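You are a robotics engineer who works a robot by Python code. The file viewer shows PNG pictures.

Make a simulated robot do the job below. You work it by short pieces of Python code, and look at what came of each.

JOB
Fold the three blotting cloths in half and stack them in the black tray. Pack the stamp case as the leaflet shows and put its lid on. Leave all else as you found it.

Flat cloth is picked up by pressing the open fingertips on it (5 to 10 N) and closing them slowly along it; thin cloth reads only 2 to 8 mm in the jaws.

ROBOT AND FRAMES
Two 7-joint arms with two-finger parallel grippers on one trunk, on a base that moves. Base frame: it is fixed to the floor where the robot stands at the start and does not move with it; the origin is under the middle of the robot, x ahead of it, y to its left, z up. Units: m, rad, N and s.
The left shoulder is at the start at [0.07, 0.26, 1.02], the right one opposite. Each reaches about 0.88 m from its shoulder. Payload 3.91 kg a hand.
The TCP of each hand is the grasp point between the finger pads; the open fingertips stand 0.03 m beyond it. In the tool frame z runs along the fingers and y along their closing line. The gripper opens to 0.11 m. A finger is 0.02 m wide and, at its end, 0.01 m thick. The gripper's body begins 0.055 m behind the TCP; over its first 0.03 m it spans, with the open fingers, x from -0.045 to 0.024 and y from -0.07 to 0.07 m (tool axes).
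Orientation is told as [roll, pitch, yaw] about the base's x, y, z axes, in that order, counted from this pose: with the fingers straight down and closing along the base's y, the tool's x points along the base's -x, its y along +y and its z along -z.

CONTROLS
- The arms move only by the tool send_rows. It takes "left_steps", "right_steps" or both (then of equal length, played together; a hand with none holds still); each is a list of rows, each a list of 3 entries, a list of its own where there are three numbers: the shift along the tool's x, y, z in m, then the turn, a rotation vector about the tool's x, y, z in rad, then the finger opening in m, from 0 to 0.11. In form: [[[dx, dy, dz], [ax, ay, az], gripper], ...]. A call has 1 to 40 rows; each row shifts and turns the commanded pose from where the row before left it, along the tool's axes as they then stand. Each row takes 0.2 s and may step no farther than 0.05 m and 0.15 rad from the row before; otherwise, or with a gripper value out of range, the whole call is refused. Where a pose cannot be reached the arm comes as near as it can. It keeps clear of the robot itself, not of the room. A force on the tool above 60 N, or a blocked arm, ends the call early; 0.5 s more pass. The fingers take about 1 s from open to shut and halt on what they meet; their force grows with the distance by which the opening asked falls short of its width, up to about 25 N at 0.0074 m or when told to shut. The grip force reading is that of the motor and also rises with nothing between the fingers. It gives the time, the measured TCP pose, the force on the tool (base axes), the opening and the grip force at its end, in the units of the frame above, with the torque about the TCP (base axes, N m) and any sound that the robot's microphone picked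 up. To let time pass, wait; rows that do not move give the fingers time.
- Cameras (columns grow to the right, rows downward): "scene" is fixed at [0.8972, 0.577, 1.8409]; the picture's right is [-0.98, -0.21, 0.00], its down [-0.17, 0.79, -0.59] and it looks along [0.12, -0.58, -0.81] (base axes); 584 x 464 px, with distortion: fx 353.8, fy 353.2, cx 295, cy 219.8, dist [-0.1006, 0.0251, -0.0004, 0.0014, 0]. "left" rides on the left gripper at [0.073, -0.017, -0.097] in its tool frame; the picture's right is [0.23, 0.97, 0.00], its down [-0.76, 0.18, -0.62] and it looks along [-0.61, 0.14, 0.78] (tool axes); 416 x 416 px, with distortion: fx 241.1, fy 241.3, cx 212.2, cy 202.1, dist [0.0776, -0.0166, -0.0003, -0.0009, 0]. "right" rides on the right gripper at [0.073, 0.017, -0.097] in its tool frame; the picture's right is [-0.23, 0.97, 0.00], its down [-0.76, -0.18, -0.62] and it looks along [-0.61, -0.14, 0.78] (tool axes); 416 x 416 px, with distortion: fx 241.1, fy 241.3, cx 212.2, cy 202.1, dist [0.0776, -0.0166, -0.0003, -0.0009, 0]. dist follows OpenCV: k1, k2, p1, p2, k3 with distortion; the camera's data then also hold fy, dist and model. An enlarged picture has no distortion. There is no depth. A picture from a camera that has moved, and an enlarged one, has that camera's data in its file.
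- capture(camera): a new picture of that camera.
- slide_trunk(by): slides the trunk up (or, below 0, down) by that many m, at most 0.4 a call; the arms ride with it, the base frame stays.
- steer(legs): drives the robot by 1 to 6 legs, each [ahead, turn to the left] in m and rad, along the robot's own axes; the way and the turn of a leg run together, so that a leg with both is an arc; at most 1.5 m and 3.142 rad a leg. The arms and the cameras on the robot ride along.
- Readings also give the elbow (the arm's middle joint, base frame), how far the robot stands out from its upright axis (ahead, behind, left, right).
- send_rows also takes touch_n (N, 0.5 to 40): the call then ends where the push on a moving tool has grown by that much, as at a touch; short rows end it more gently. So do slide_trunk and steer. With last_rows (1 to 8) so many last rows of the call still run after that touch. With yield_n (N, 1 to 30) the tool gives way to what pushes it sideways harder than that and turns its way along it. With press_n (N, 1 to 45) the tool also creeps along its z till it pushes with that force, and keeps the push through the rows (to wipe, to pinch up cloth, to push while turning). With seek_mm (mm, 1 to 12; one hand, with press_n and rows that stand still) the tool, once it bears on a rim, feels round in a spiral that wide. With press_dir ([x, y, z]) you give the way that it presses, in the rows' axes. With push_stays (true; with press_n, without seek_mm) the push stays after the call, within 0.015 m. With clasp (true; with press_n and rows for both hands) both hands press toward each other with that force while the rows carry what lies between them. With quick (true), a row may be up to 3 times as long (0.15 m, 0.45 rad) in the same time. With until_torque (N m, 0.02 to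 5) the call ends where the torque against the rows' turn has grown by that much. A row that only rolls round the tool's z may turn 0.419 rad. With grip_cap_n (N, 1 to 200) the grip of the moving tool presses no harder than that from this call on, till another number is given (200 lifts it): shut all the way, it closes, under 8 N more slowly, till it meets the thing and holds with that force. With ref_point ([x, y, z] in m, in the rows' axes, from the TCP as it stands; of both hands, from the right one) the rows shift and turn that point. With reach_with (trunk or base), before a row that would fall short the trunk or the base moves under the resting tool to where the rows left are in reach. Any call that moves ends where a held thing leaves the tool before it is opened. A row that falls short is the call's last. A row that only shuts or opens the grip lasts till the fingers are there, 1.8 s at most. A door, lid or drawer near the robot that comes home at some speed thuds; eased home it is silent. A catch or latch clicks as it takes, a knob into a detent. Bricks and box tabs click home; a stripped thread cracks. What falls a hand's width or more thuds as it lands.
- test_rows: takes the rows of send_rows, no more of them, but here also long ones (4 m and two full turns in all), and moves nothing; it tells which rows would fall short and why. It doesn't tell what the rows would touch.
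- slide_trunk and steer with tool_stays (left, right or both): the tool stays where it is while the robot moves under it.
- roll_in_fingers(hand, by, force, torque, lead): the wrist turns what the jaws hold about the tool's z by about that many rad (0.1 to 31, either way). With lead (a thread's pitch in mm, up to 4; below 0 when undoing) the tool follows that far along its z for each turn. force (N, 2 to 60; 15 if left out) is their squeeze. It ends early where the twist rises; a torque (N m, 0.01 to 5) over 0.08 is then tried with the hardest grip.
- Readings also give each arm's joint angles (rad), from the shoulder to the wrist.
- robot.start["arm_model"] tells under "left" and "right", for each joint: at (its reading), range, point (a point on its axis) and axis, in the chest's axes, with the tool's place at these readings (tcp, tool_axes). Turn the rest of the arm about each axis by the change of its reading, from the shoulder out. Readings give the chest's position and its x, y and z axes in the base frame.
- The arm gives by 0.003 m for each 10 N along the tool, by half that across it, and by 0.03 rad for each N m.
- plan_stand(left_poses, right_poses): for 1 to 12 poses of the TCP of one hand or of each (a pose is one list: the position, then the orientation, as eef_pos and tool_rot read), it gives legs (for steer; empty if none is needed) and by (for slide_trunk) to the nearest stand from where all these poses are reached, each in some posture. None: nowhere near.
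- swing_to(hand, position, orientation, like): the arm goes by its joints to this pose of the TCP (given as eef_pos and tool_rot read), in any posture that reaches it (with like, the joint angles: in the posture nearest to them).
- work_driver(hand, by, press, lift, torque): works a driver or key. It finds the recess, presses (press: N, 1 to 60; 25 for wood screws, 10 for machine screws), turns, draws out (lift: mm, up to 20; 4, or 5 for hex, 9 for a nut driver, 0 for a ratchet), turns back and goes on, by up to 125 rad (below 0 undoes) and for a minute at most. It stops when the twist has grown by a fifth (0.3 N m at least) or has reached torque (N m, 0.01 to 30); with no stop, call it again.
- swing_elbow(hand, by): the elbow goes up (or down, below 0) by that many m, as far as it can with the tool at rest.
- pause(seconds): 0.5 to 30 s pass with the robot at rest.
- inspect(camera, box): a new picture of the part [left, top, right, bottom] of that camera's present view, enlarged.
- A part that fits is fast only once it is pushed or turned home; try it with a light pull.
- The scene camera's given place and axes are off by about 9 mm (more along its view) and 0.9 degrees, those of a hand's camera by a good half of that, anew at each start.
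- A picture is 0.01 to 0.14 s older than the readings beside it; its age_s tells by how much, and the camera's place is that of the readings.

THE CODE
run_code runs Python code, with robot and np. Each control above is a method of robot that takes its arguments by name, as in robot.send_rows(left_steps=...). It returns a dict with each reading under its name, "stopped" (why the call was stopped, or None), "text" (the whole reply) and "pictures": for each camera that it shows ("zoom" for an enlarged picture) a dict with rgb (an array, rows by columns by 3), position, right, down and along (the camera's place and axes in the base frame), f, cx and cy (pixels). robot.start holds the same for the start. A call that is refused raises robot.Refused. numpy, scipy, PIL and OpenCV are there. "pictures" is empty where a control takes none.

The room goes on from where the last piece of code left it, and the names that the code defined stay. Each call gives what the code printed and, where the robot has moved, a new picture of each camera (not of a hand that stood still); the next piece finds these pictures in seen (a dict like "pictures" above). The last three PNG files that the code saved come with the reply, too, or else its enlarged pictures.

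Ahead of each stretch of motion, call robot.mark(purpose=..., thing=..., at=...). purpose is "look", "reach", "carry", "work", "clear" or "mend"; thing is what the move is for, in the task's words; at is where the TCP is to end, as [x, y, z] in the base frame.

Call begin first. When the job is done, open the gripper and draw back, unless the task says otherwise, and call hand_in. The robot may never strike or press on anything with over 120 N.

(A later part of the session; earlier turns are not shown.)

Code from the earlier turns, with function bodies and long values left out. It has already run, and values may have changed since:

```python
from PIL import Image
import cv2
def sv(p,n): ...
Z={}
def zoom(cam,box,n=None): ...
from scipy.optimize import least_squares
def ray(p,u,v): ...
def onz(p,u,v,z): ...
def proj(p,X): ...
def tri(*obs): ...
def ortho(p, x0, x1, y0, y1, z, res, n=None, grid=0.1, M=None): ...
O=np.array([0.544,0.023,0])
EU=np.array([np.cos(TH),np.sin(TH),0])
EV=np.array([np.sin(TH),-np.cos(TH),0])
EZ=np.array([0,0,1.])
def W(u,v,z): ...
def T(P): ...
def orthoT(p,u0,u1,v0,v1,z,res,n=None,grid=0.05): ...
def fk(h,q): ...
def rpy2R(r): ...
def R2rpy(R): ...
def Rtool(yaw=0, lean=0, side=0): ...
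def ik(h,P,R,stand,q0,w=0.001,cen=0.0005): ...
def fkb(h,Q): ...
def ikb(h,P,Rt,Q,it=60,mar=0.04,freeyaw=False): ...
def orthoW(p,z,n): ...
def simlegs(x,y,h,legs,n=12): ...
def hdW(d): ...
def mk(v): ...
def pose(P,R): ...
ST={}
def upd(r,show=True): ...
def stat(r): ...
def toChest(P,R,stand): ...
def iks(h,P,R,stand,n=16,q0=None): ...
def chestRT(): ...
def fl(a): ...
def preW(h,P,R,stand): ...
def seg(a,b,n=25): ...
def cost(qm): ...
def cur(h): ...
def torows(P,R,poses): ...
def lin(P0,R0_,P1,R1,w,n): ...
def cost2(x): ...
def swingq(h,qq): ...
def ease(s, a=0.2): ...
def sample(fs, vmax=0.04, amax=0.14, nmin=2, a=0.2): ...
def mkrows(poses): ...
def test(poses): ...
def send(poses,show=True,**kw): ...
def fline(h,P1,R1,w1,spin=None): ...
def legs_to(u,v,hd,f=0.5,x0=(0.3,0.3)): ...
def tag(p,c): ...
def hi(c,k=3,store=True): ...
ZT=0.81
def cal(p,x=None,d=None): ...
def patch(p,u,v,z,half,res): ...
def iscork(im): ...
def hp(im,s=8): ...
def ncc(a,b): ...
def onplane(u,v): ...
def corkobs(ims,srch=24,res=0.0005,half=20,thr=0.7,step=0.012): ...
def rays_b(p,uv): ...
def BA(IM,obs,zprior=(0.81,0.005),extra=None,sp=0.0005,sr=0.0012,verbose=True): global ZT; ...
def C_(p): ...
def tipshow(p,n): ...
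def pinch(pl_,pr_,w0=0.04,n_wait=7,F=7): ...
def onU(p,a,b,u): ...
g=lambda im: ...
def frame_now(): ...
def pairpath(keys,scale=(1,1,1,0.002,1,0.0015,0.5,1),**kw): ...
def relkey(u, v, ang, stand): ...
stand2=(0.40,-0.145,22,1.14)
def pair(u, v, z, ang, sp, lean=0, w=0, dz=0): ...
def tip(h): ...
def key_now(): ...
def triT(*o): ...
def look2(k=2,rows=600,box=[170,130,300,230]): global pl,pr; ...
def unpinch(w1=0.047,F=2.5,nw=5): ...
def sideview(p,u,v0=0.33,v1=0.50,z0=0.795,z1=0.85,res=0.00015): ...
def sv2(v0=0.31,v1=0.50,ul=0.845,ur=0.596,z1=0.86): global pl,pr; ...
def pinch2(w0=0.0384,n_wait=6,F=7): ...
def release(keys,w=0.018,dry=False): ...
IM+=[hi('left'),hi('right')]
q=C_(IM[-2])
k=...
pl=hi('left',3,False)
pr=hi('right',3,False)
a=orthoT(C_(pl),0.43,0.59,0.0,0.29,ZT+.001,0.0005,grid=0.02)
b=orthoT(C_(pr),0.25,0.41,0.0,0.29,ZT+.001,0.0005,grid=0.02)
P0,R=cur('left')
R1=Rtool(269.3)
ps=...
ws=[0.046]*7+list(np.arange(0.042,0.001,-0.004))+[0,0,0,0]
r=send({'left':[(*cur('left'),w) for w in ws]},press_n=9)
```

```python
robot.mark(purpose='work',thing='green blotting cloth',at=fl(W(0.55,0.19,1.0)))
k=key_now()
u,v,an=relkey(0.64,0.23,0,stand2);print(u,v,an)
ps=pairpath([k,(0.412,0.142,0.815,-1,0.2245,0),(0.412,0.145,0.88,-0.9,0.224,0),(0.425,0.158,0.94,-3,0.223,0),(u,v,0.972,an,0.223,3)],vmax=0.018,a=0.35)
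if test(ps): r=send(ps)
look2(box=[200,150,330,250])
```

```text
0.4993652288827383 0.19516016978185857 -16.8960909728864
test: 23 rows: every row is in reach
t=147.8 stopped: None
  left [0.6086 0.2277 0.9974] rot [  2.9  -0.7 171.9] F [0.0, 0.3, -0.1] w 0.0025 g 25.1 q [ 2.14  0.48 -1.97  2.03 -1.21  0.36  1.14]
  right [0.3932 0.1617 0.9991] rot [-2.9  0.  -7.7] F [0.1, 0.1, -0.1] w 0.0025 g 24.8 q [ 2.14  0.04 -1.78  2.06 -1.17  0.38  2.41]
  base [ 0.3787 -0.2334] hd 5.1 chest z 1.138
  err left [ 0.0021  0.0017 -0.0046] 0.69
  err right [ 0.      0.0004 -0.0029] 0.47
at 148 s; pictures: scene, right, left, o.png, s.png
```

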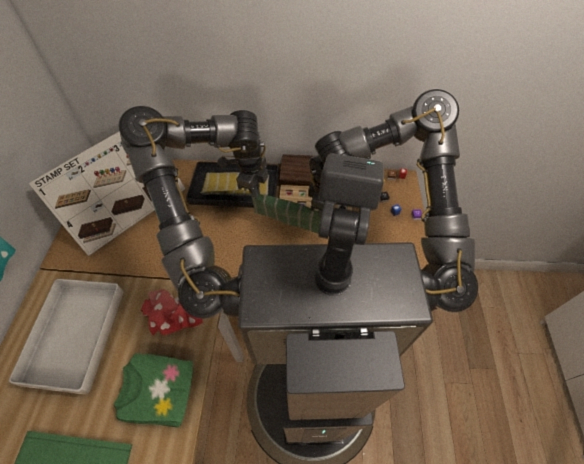

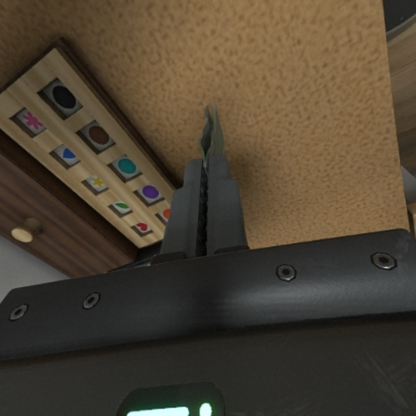

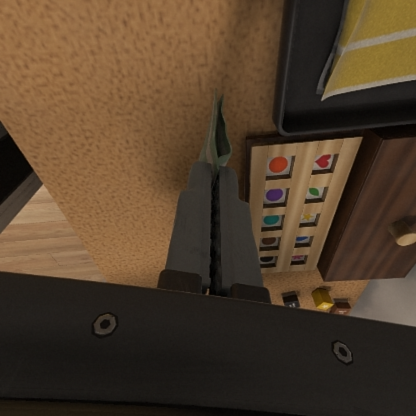

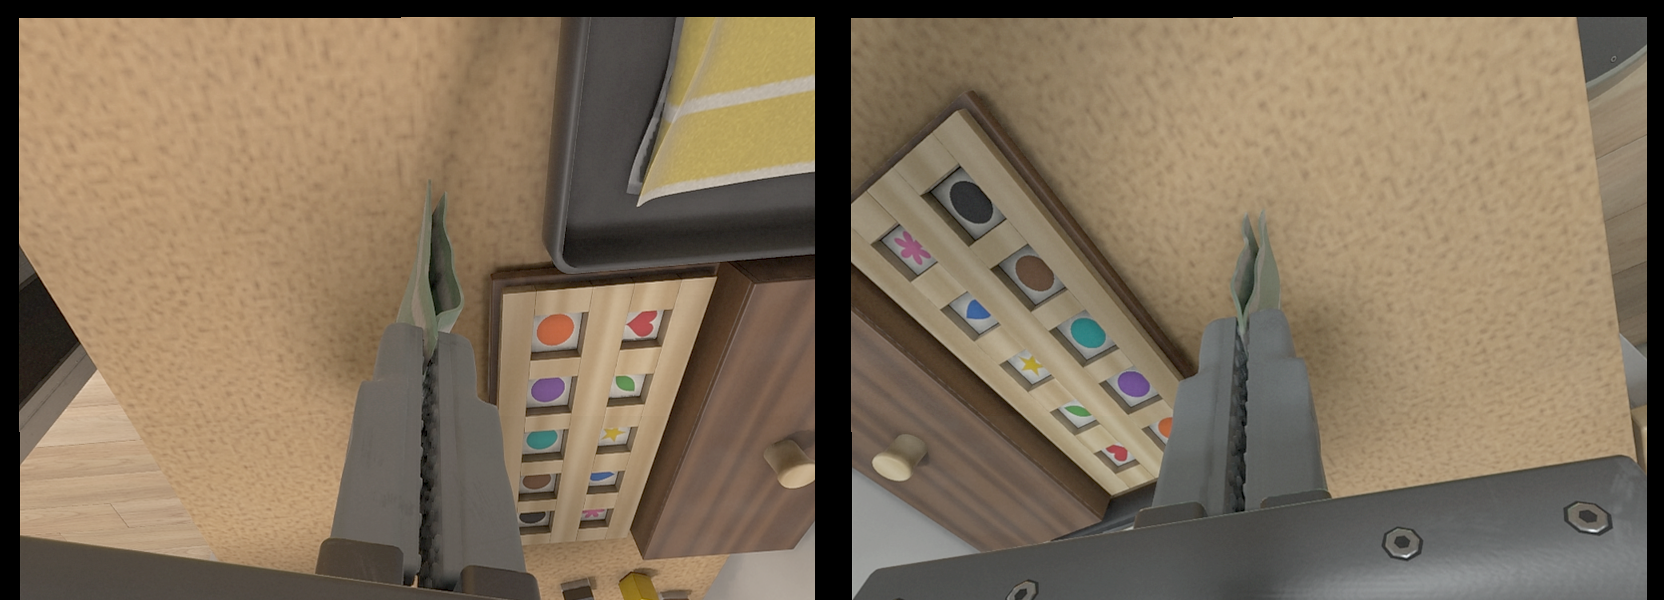

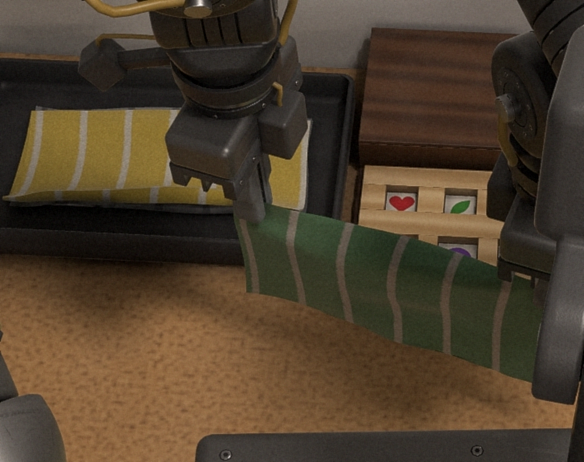

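```python
print('yellow lip R',triT((Z['s'],305,212),(pl,638,206)))
IM+=[hi('left'),hi('right')]
robot.mark(purpose='carry',thing='green blotting cloth',at=fl(W(0.832,0.34,0.865)))
r=upd(robot.steer(legs=[[0.092,float(hdW(22)-ST['robot x, y, heading'][2])]]));print(np.round(key_now(),4))
look2(box=[170,130,300,240])
IM+=[pl,pr]
```

```text
yellow lip R (array([0.5923, 0.3498, 0.8223]), [0.0006, 0.0006])
t=150.2 stopped: None
  left [0.7543 0.2301 0.9964] rot [   2.8   -0.4 -171.2] F [0.1, 0.1, -0.1] w 0.0025 g 25.5 q [ 2.14  0.48 -1.97  2.03 -1.21  0.35  1.14]
  right [0.5294 0.2298 0.9987] rot [-2.9  0.   9.2] F [-0.1, -0.2, -0.5] w 0.0025 g 24.8 q [ 2.14  0.04 -1.78  2.07 -1.17  0.38  2.41]
  base [ 0.3999 -0.1421] hd 22.1 chest z 1.1379
[ 0.6417  0.2315  0.9676 -0.0642  0.2246  2.8652  0.     -0.0023]
at 151 s; pictures: scene, right, left, o.png, s.png
```

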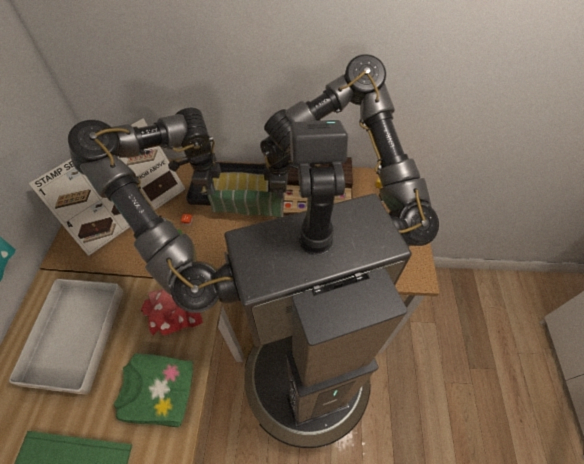

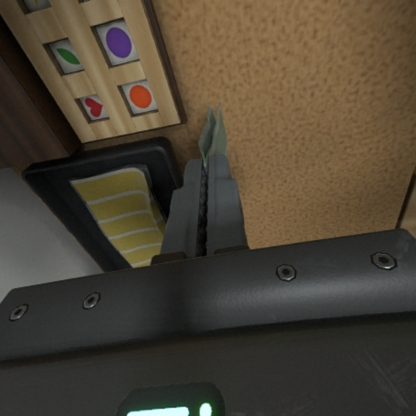

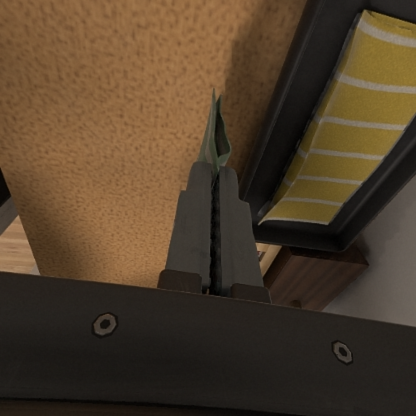

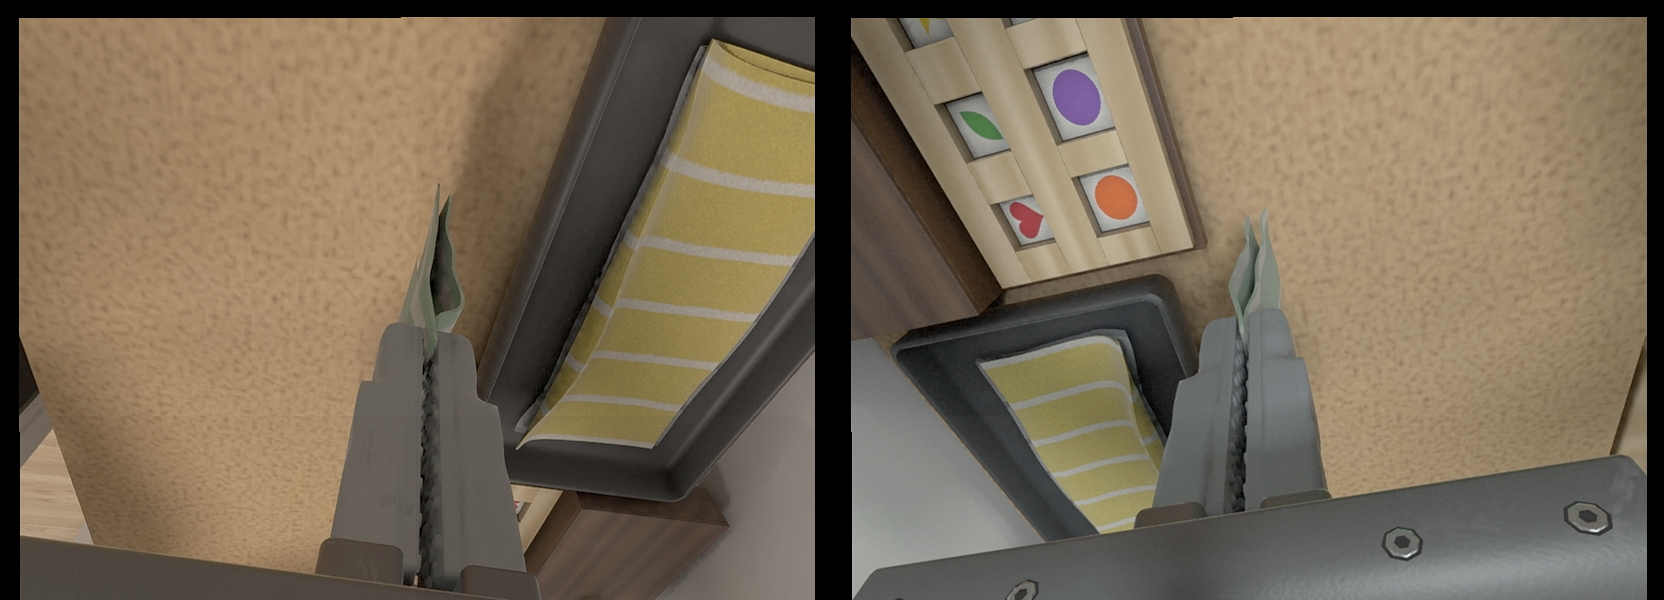

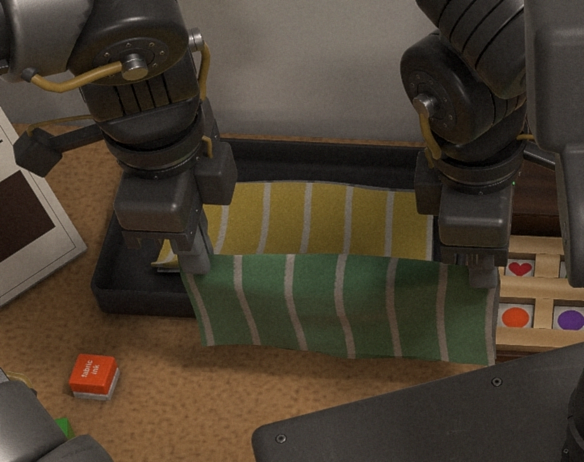

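```python
print(triT((Z['s'],202,346),(pl,439,184)),triT((Z['s'],494,366),(pr,1265-832,209)))
k=key_now()
ps=pairpath([k,(0.70,0.35,0.969,0,0.223,9),(0.7205,0.435,0.952,0,0.223,13),(0.7205,0.456,0.934,0.3,0.223,14)],vmax=0.017,a=0.4)
if test(ps): r=send(ps)
look2(box=[170,110,300,220])
```

```text
(array([0.7712, 0.2377, 0.8524]), [0.0019, 0.0019]) (array([0.5232, 0.2291, 0.8568]), [0.0003, 0.0003])
test: 25 rows: every row is in reach
t=156.5 stopped: None
  left [0.8306 0.4481 0.9634] rot [  13.9    0.  -171. ] F [-0.1, 0.0, -0.1] w 0.0025 g 25.0 q [ 1.92  0.18 -2.16  1.03 -1.05  0.44  0.56]
  right [0.6084 0.4491 0.9635] rot [-13.8   0.1   9.1] F [-0.4, -0.3, -0.2] w 0.0025 g 25.1 q [ 2.02 -0.14 -2.18  1.22 -1.12  0.4   1.74]
  base [ 0.3999 -0.1422] hd 22.1 chest z 1.1374
  err left [-0.0014 -0.0001  0.0003] 0.11
  err right [-0.0006 -0.0003  0.0004] 0.23
at 157 s; pictures: scene, right, left, o.png, s.png
```

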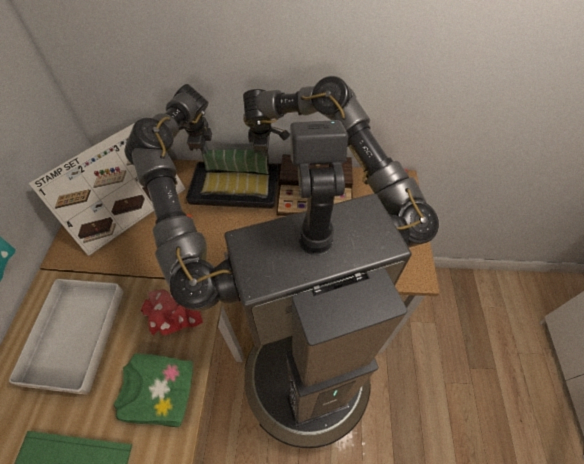

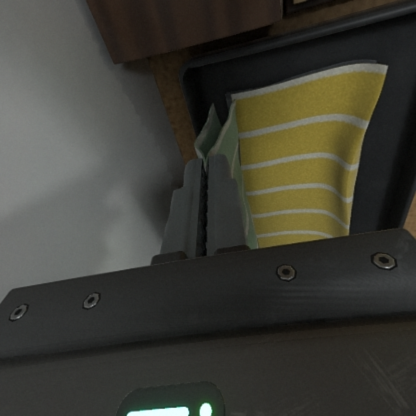

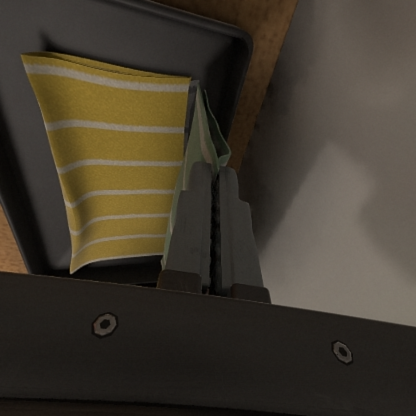

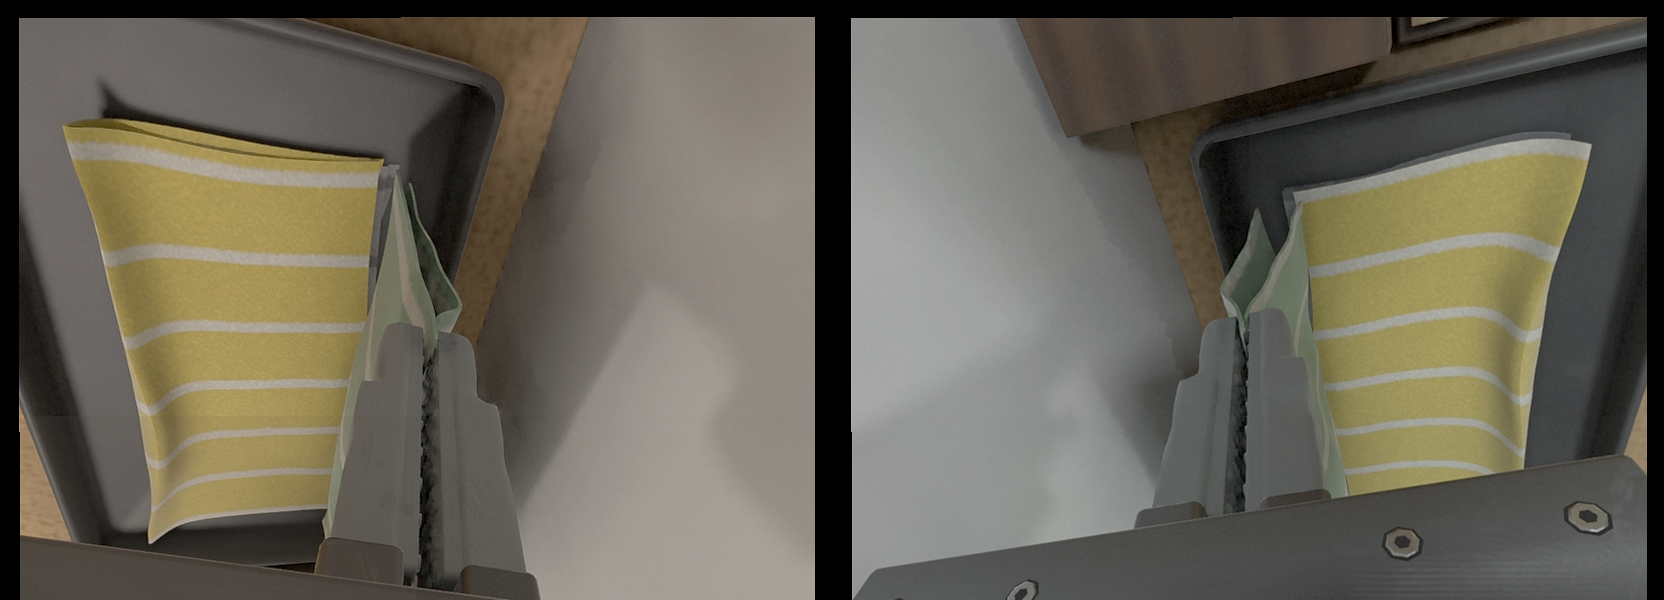

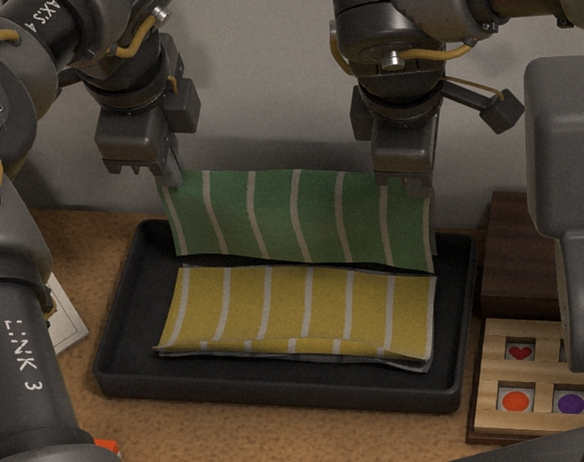

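```python
k=key_now()
ps=pairpath([k,(0.7205,0.448,0.925,0.3,0.223,15),(0.7205,0.418,0.893,0.3,0.223,22),(0.7205,0.384,0.86,0.3,0.223,30),(0.7205,0.354,0.836,0.3,0.223,37)],vmax=0.012,a=0.2)
if test(ps): r=send(ps)
sv2(ul=0.849,ur=0.598,z1=0.865)
```

```text
test: 17 rows: every row is in reach
t=160.2 stopped: None
  left [0.8316 0.3358 0.8601] rot [  36.9    0.1 -170.8] F [-0.2, 0.3, 0.3] w 0.0025 g 25.1 q [ 1.76  0.68 -2.11  1.9  -0.65 -0.45  0.7 ]
  right [0.609  0.3372 0.8593] rot [-37.1   0.1   9.1] F [0.0, 0.0, 0.1] w 0.0025 g 25.0 q [ 1.86 -0.36 -2.17  1.66 -1.32 -0.24  2.39]
  base [ 0.3999 -0.1422] hd 22.1 chest z 1.1384
  err left [-0.0003  0.0005  0.0001] 0.22
  err right [ 0.0001  0.0006 -0.0007] 0.15
at 160 s; pictures: scene, right, left, sv.png
```

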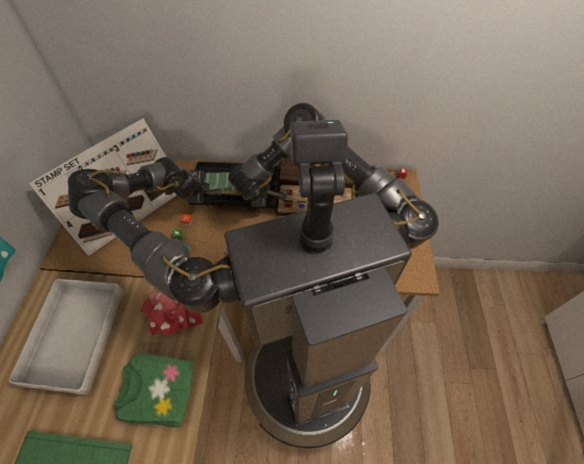

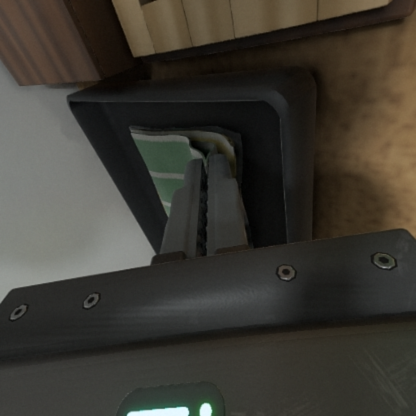

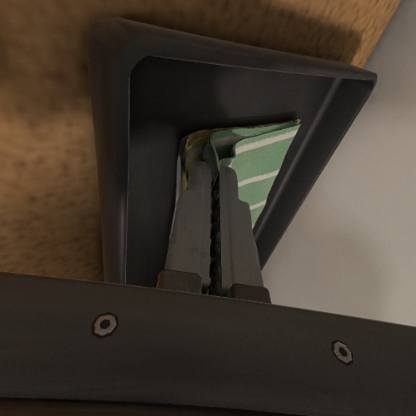

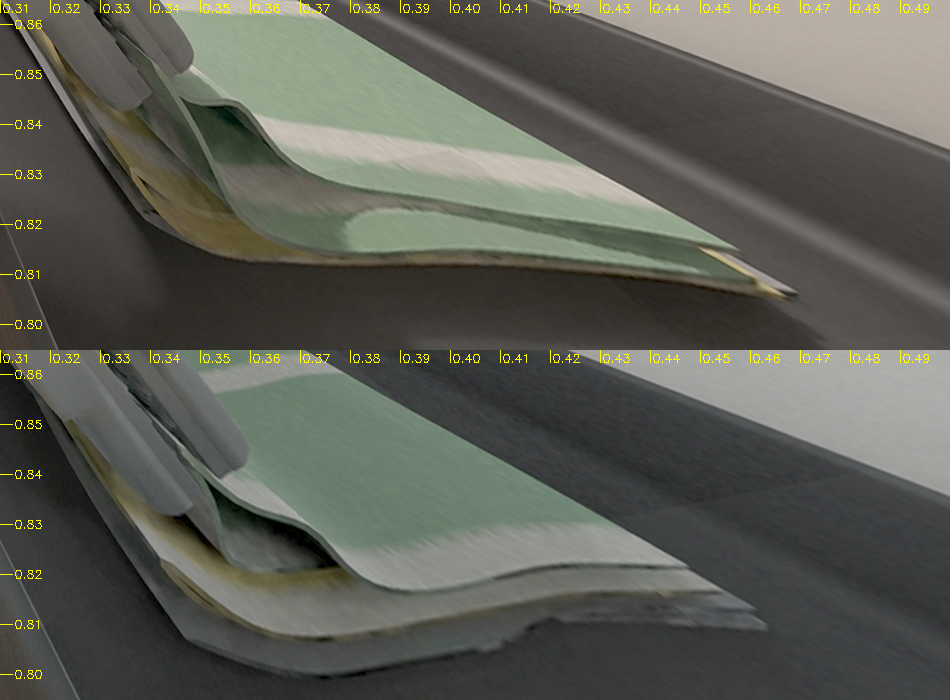

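```python
def onplane(u,v):
    if 0.255<u<0.92 and v>0.262: return False
    return 0.015<u<1.0 and 0.012<v<0.53
obs=corkobs(IM,thr=0.68,srch=8,step=0.02);print(len(obs),len(IM));BA(IM,obs,zprior=(0.8005,0.001))
for i,p in enumerate(IM): print(i,p['cam'],p['t'],np.round(T(p['position']),2),end=' | ')
```

```text
506 29
left [ 1.7  0.6  9.6  4.7 -8.3  0.4] +- [0.5 0.4 0.9 0.6 0.6 0.8]
right [ 2.8  3.2 -3.5  0.6  2.1  3.3] +- [0.5 0.4 0.9 0.7 0.7 0.8]
scene [ 4.4  1.  -5.9  0.4  4.9  8.6] +- [1.7 1.3 1.5 1.2 1.1 0.9]
ZT 0.8012 +- 0.0009 median err mm 0.06168171190284991 90% 0.20820568804366216
[[ 0.1  0.3 -0.   1.1 -0.2  0.2]
 [ 0.1 -0.1  0.2 -0.2 -0.7 -0.2]
 [ 0.1  0.3  0.2 -0.4  0.2  0. ]
 [-0.1 -0.1 -0.1 -0.4  0.2 -0.1]
 [-0.2  0.1 -0.2  0.1 -0.  -0.2]
 [-0.2 -0.1 -0.2 -0.6  0.3 -0. ]
 [ 0.   0.  -0.1  0.1 -0.1 -0. ]
 [-0.1 -0.3  0.  -0.1  0.3 -0. ]
 [ 0.1  0.1  0.   0.3 -0.3 -0.3]
 [-0.2 -0.1 -0.1 -0.9  0.6  0.2]
 [ 0.  -0.  -0.2  0.  -0.6  0.2]
 [ 0.1  0.1  0.1  0.3 -0.3  0.1]
 [-0.2 -0.1 -0.  -0.1 -0.5  0.1]
 [-0.1 -0.   0.1 -0.1 -0.3 -0.2]
 [-0.2 -0.1  0.   0.   0.2  0.2]
 [ 0.2  0.2  0.1  0.3 -0.4  0.2]
 [-0.1 -0.  -0.2  0.2 -0.2 -0. ]
 [-0.  -0.1 -0.   0.1 -0.1 -0.4]
 [-0.3 -0.2 -0.1  0.4 -0.4  0.1]
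 [ 0.  -0.1  0.2 -0.2 -0.1 -0.2]
 [ 0.7  0.   0.1 -0.7  1.2  0.1]
 [ 0.1  0.2 -0.   0.4 -0.2  0.1]]
0 scene 0 [ 0.43 -0.49  1.84] | 1 scene 0 [ 0.43 -0.49  1.84] | 2 scene 0 [ 0.43 -0.49  1.84] | 3 scene 0 [ 0.43 -0.49  1.84] | 4 scene 0 [ 0.43 -0.49  1.84] | 5 scene 0 [ 0.43 -0.49  1.84] | 6 scene 0 [ 0.43 -0.49  1.84] | 7 right 0 [-0.18  0.4   1.15] | 8 left 0 [-0.23 -0.05  1.07] | 9 left 29.7 [0.6  0.04 1.14] | 10 right 29.7 [0.31 0.26 1.14] | 11 left 32.9 [0.32 0.23 1.14] | 12 right 32.9 [-0.05  0.22  1.14] | 13 left 35.1 [0.32 0.23 0.95] | 14 right 35.1 [-0.04  0.22  0.95] | 15 left 42.4 [0.32 0.2  1.18] | 16 right 42.4 [-0.05  0.2   1.18] | 17 left 51.3 [0.86 0.24 1.19] | 18 right 51.3 [0.5  0.24 1.19] | 19 left 104.1 [0.89 0.22 1.09] | 20 right 104.1 [0.52 0.22 1.09] | 21 left 118.4 [0.71 0.13 1.03] | 22 right 118.4 [0.36 0.24 1.03] | 23 left 119.9 [0.6  0.13 1.02] | 24 right 119.9 [0.23 0.12 1.03] | 25 left 147.8 [0.69 0.23 1.09] | 26 right 147.8 [0.33 0.12 1.1 ] | 27 left 150.2 [0.83 0.21 1.09] | 28 right 150.2 [0.46 0.21 1.1 ] |
at 160 s; pictures: none, as the robot has not moved
```

```python
def ortho2(p,u0,u1,v0,v1,z,res): return orthoT(C_(p),u0,u1,v0,v1,z,res,grid=0)
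def iswood(im):
    f=cv2.GaussianBlur(im,(0,0),1).astype(float)+1;return f
views=[0,10,22,25,26,28]
# edge agreement against height
def edges(im):
    gm=np.log(im.astype(np.float32).sum(2)+30);gm=cv2.GaussianBlur(gm,(0,0),1.5);e=np.hypot(cv2.Sobel(gm,cv2.CV_32F,1,0),cv2.Sobel(gm,cv2.CV_32F,0,1));return np.minimum(e,0.25)
for z in np.arange(0.804,0.826,0.001):
    E=[edges(ortho2(IM[i],0.385,0.535,0.295,0.405,z,0.0003)) for i in (10,22,25,28)]
    c=np.corrcoef([e.ravel() for e in E]);print('%.3f %.3f'%(z,c[np.triu_indices(4,1)].mean()),end=' | ')
ims=[ortho2(IM[i],0.265,0.56,0.27,0.425,0.819,0.0004) for i in views]
Image.fromarray(np.vstack([np.hstack(ims[i:i+2]) for i in(0,2,4)])).save('o.png')
```

```text
0.804 0.188 | 0.805 0.190 | 0.806 0.193 | 0.807 0.198 | 0.808 0.208 | 0.809 0.225 | 0.810 0.249 | 0.811 0.277 | 0.812 0.318 | 0.813 0.369 | 0.814 0.392 | 0.815 0.406 | 0.816 0.419 | 0.817 0.443 | 0.818 0.473 | 0.819 0.501 | 0.820 0.523 | 0.821 0.552 | 0.822 0.570 | 0.823 0.531 | 0.824 0.482 | 0.825 0.441 |
at 160 s; pictures: o.png
```

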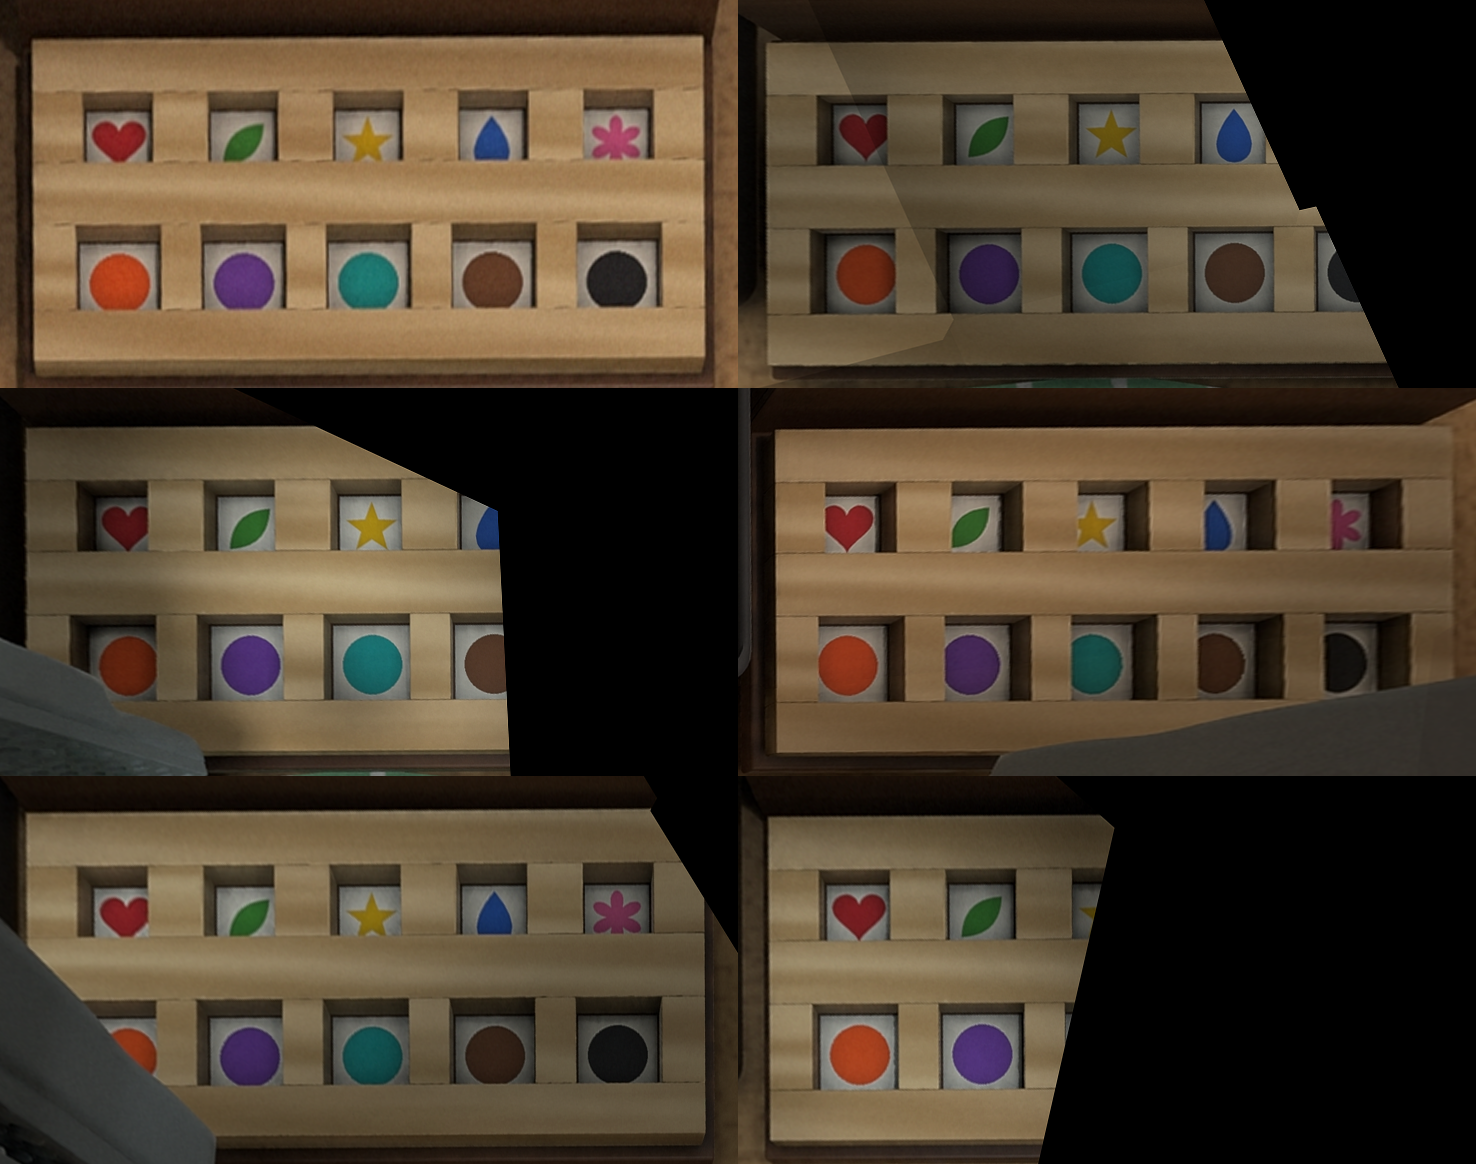

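```python
from scipy.ndimage import map_coordinates
def gray(p):
    if 'lg' not in p: p['lg']=cv2.GaussianBlur(np.log(p['rgb'].astype(np.float32)+12),(0,0),0.8)
    return p['lg']
def edgefit(views,model,x0,srch=0.0012,iters=3,minc=0.06,verbose=True):
    # model(x)-> points (N,3) in T frame, and unit normals (N,3); finds the strongest colour step along each normal
    x=np.array(x0,float)
    for it in range(iters):
        P,Nn=model(x);data=[];ts=np.linspace(-srch,srch,25)
        for p in views:
            q=C_(p);Q=P[:,None]+ts[None,:,None]*Nn[:,None];Qw=O+Q[...,:1]*EU+Q[...,1:2]*EV+Q[...,2:]*EZ
            uv=proj(q,Qw.reshape(-1,3)).reshape(len(P),-1,2);H,Wd=p['rgb'].shape[:2]
            val=np.stack([map_coordinates(gray(p)[...,c],[uv[...,1],uv[...,0]],order=1) for c in range(3)],-1)
            d=np.linalg.norm(val[:,2:]-val[:,:-2],axis=2);j=d.argmax(1);m=d.max(1)
            ok=(uv[...,0].min(1)>3)&(uv[...,0].max(1)<Wd-3)&(uv[...,1].min(1)>3)&(uv[...,1].max(1)<H-3)&(val.sum(2).min(1)>7.7)&(j>0)&(j<d.shape[1]-1)&(m>minc*srch/0.0012)&(((Qw[:,12]-q['position'])@q['along'])>0.03)
            i=np.where(ok)[0]
            if not len(i):continue
            a,b,c=d[i,j[i]-1],d[i,j[i]],d[i,j[i]+1];t=ts[j[i]+1]+(ts[1]-ts[0])*0.5*(a-c)/(a-2*b+c-1e-9)
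            X=P[i]+t[:,None]*Nn[i];o=T(q['position']);tg=np.cross(Nn[i],[0,0,1.]);n=np.cross(X-o,tg);n/=np.linalg.norm(n,axis=1,keepdims=True)
            data.append((i,X,n))
        f=lambda x:np.concatenate([((model(x)[0][i]-X)*n).sum(1) for i,X,n in data]+[(x-x0)*0.02*1e-1])
        s=least_squares(f,x,loss='cauchy',f_scale=0.0002,x_scale=1e-3);x=s.x;srch=max(srch*0.7,0.0007)
    if verbose:print(' n',[len(d[0]) for d in data],'med err %.2f mm'%(np.median(np.abs(f(x)))*1e3))
    return x
def rect(cu,cv,a,b,ang,z,n=7,m=0.75):
    t=np.linspace(-m,m,n);P=[];N=[]
    for nx,ny in((1,0),(-1,0),(0,1),(0,-1)):
        P.append(np.stack([nx*a/2+abs(ny)*t*a/2,ny*b/2+abs(nx)*t*b/2],1));N.append(np.tile([nx,ny],(n,1)))
    # ang: ccw from above; (U,V) is left-handed
    c,s=np.cos(ang),np.sin(ang);M=np.array([[c,s],[-s,c]]);P=np.vstack(P)@M.T+[cu,cv];N=np.vstack(N)@M.T
    return np.c_[P,np.full(len(P),z)],np.c_[N,np.zeros(len(N))]
def sockc(x,i,row):
    u,v,ang,z,pit,a,b,va,vb=x[:9];c,s=np.cos(ang),np.sin(ang);d=np.array([(2-i)*pit,va if row==0 else vb]);return np.array([u+c*d[0]+s*d[1],v-s*d[0]+c*d[1]])
def casemodel(x):
    u,v,ang,z,pit,a,b,va,vb,L,B=x;o=[rect(*sockc(x,i,r_),(a,b)[r_],(a,b)[r_],ang,z) for i in range(5) for r_ in(0,1)]+[rect(u,v,L,B,ang,z,n=25,m=0.95)]
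    return np.vstack([k[0] for k in o]),np.vstack([k[1] for k in o])
x0=[0.4128,0.3455,0,0.8218,0.05,0.028,0.034,0.028,-0.028,0.268,0.127]
vs=[IM[i] for i in(10,11,15,18,20,22,23,24,25,26,28)]
CASE=edgefit(vs,casemodel,x0,srch=0.0018,iters=5);print(np.round(CASE,5))
def drawm(im,P,u1,v1,res,col=(0,255,0)):
    im=np.ascontiguousarray(im)
    for p in P: cv2.circle(im,(int(round((u1-p[0])/res)),int(round((v1-p[1])/res))),1,col,-1)
    return im
ims=[drawm(ortho2(IM[i],0.265,0.56,0.27,0.425,CASE[3],0.0004),casemodel(CASE)[0],0.56,0.425,0.0004) for i in (0,22,25,26)]
Image.fromarray(np.vstack([np.hstack(ims[i:i+2]) for i in(0,2)])).save('o.png')
```

```text
n [264, 88, 100, 109, 77, 186, 213, 183, 259, 251, 145] med err 0.14 mm
[ 0.4128  0.3435  0.0056  0.822   0.05    0.028   0.034   0.029  -0.027   0.268   0.1281]
at 160 s; pictures: o.png
```

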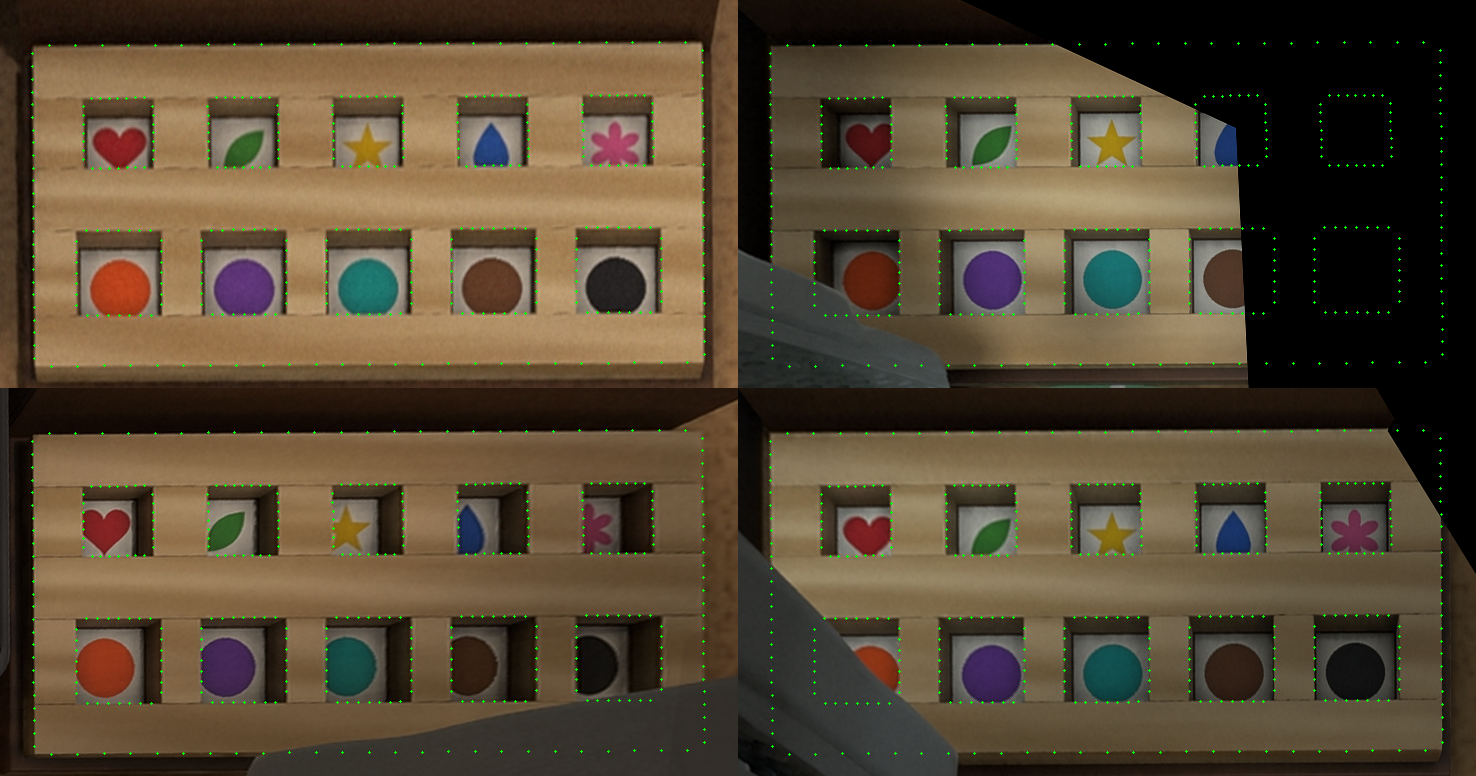

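```python
g1,g2=Z['g1'],Z['g2']
PX={'red':(g1,336,82),'brown':(g1,250,99),'yellow':(g1,164,155),'black':(g1,190,262),'blue':(g1,284,355),'purple':(g1,437,393),'orange':(g2,342,83),'green':(g2,275,182),'teal':(g2,320,281),'pink':(g2,208,351)}
STAMPS=['red','green','yellow','blue','pink'];PADS=['orange','purple','teal','brown','black']
OB={}
for n,(p,a,b) in PX.items():
    z=0.837 if n in STAMPS else 0.824;OB[n]=T(onz(C_(p),a,b,z))
def sheet(names,views,fn='o.png',draw=None):
    rows=[]
    for n in names:
        u,v,z=OB[n][:3];row=[]
        for p in views:
            im=ortho2(p,u-0.03,u+0.03,v-0.03,v+0.03,z,0.0003)[:200,:200]
            if draw: im=drawm(im,draw(n),u+.03,v+.03,0.0003)
            row.append(im)
        rows.append(np.hstack(row))
    Image.fromarray(np.vstack(rows)).save(fn)
sheet(['red','brown','yellow','black','blue','purple'],[IM[i] for i in(1,7,11,12,15,16)],'a.png')
sheet(['orange','green','teal','pink'],[IM[i] for i in(2,18,17,19,3,20)],'b.png');print(OB)
```

```text
{'red': array([0.0696, 0.5039, 0.837 ]), 'brown': array([0.1126, 0.5008, 0.824 ]), 'yellow': array([0.1655, 0.4444, 0.837 ]), 'black': array([0.1544, 0.3831, 0.824 ]), 'blue': array([0.1169, 0.3148, 0.837 ]), 'purple': array([0.0399, 0.3066, 0.824 ]), 'orange': array([0.8691, 0.2266, 0.824 ]), 'green': array([0.8826, 0.151 , 0.837 ]), 'teal': array([0.8489, 0.1003, 0.824 ]), 'pink': array([0.889 , 0.0485, 0.837 ])}
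at 160 s; pictures: a.png, b.png
```

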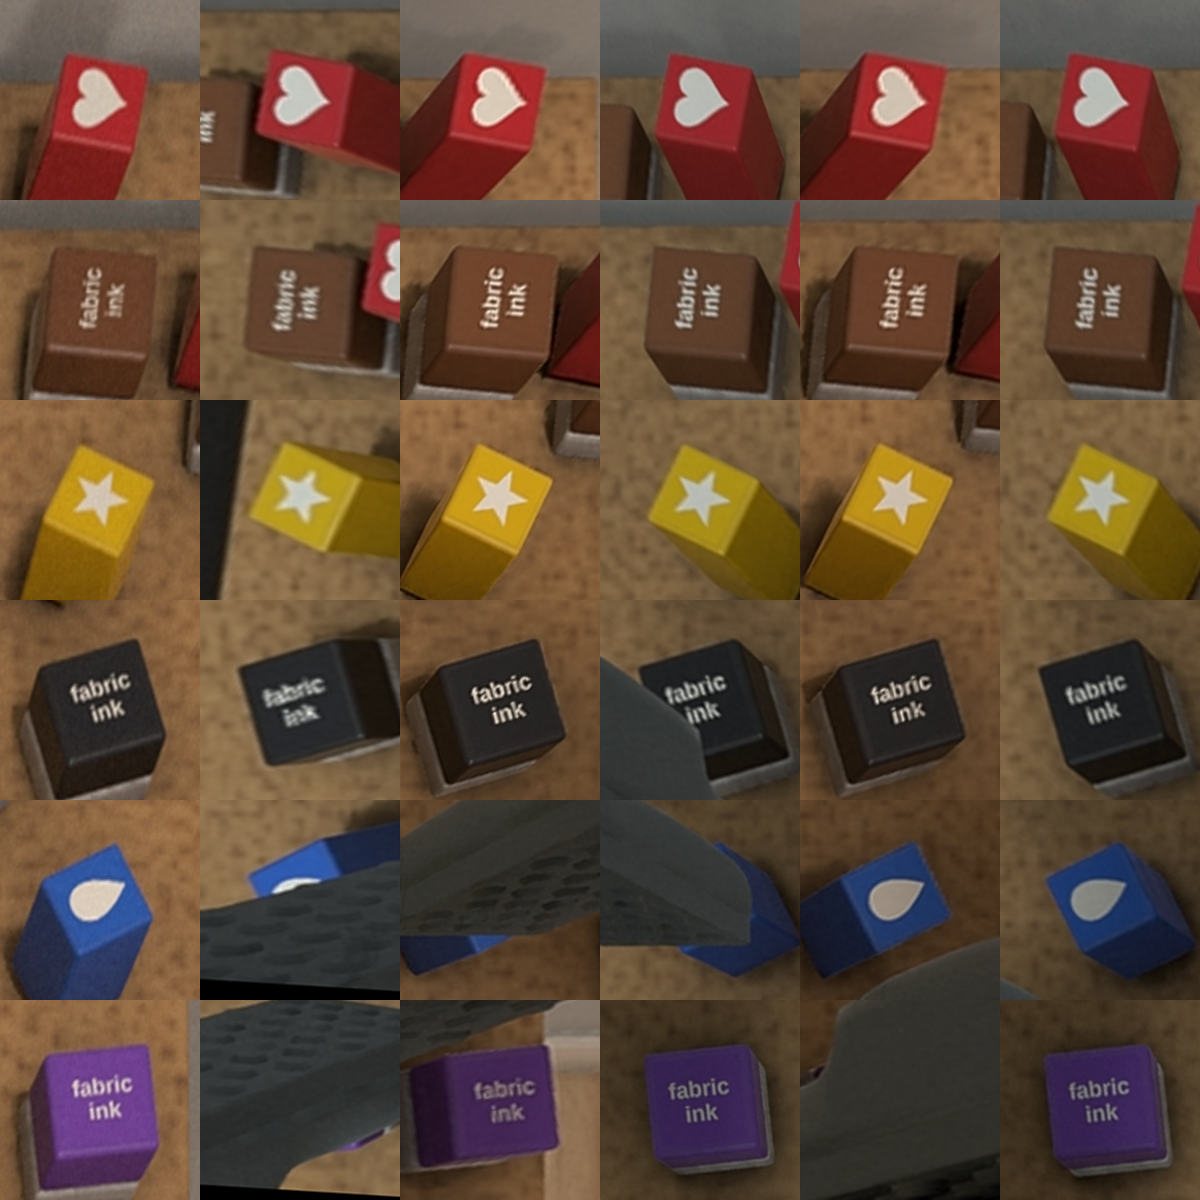

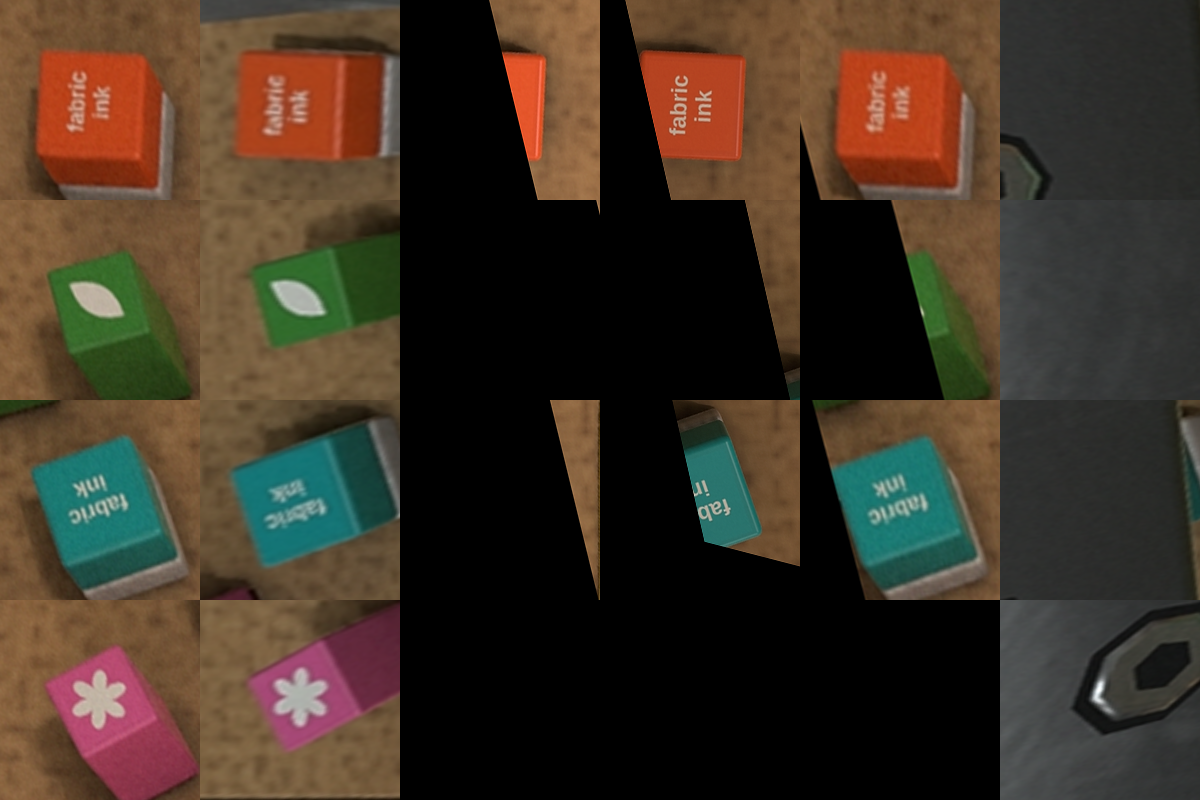

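```python
TH0={'red':80,'brown':84,'yellow':-25,'black':18,'blue':-62,'purple':5,'orange':88,'green':105,'teal':200,'pink':118}
def topmodel(x): return rect(x[0],x[1],x[4],x[4],x[3],x[2],n=11,m=0.7)
for n in OB:
    vs=[IM[i] for i in((1,7,11,12,15,16) if OB[n][0]<.5 else (2,18,19,3))]
    x0=[*OB[n][:2],0.837 if n in STAMPS else 0.8252,np.radians(TH0[n]),0.025 if n in STAMPS else 0.031]
    x=edgefit(vs,topmodel,x0,srch=0.002,iters=4,minc=0.04,verbose=False);OB[n]=x;print(n,np.round(x[[0,1,2,4]],4),round(np.degrees(x[3]),1))
sheet(['red','brown','yellow','black','blue','purple'],[IM[i] for i in(1,11,12,15,16)],'a.png',draw=lambda n:topmodel(OB[n])[0])
ims=[ortho2(IM[i],0.26,0.57,0.39,0.58,0.846,0.0005) for i in (0,25,26,10)]
Image.fromarray(g(np.vstack([np.hstack(ims[i:i+2]) for i in(0,2)]))).save('b.png')
Image.fromarray(np.hstack([IM[16]['rgb'][:600,:700],IM[12]['rgb'][:600,:700]])).save('c.png')
```

```text
red [0.0693 0.5047 0.8354 0.0254] 79.3
brown [0.1123 0.4998 0.8243 0.0314] 84.5
yellow [0.1655 0.4458 0.8353 0.0255] -25.8
black [0.1539 0.3824 0.8243 0.0308] 16.4
blue [0.1173 0.3162 0.8354 0.0256] -63.2
purple [0.0396 0.3063 0.8242 0.0316] 6.1
orange [0.872  0.2251 0.8238 0.0318] 87.1
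green [0.8841 0.1517 0.835  0.0256] 104.7
teal [0.85   0.0999 0.824  0.0317] 198.9
pink [0.8894 0.0487 0.8355 0.0255] 117.3
at 160 s; pictures: a.png, b.png, c.png
```

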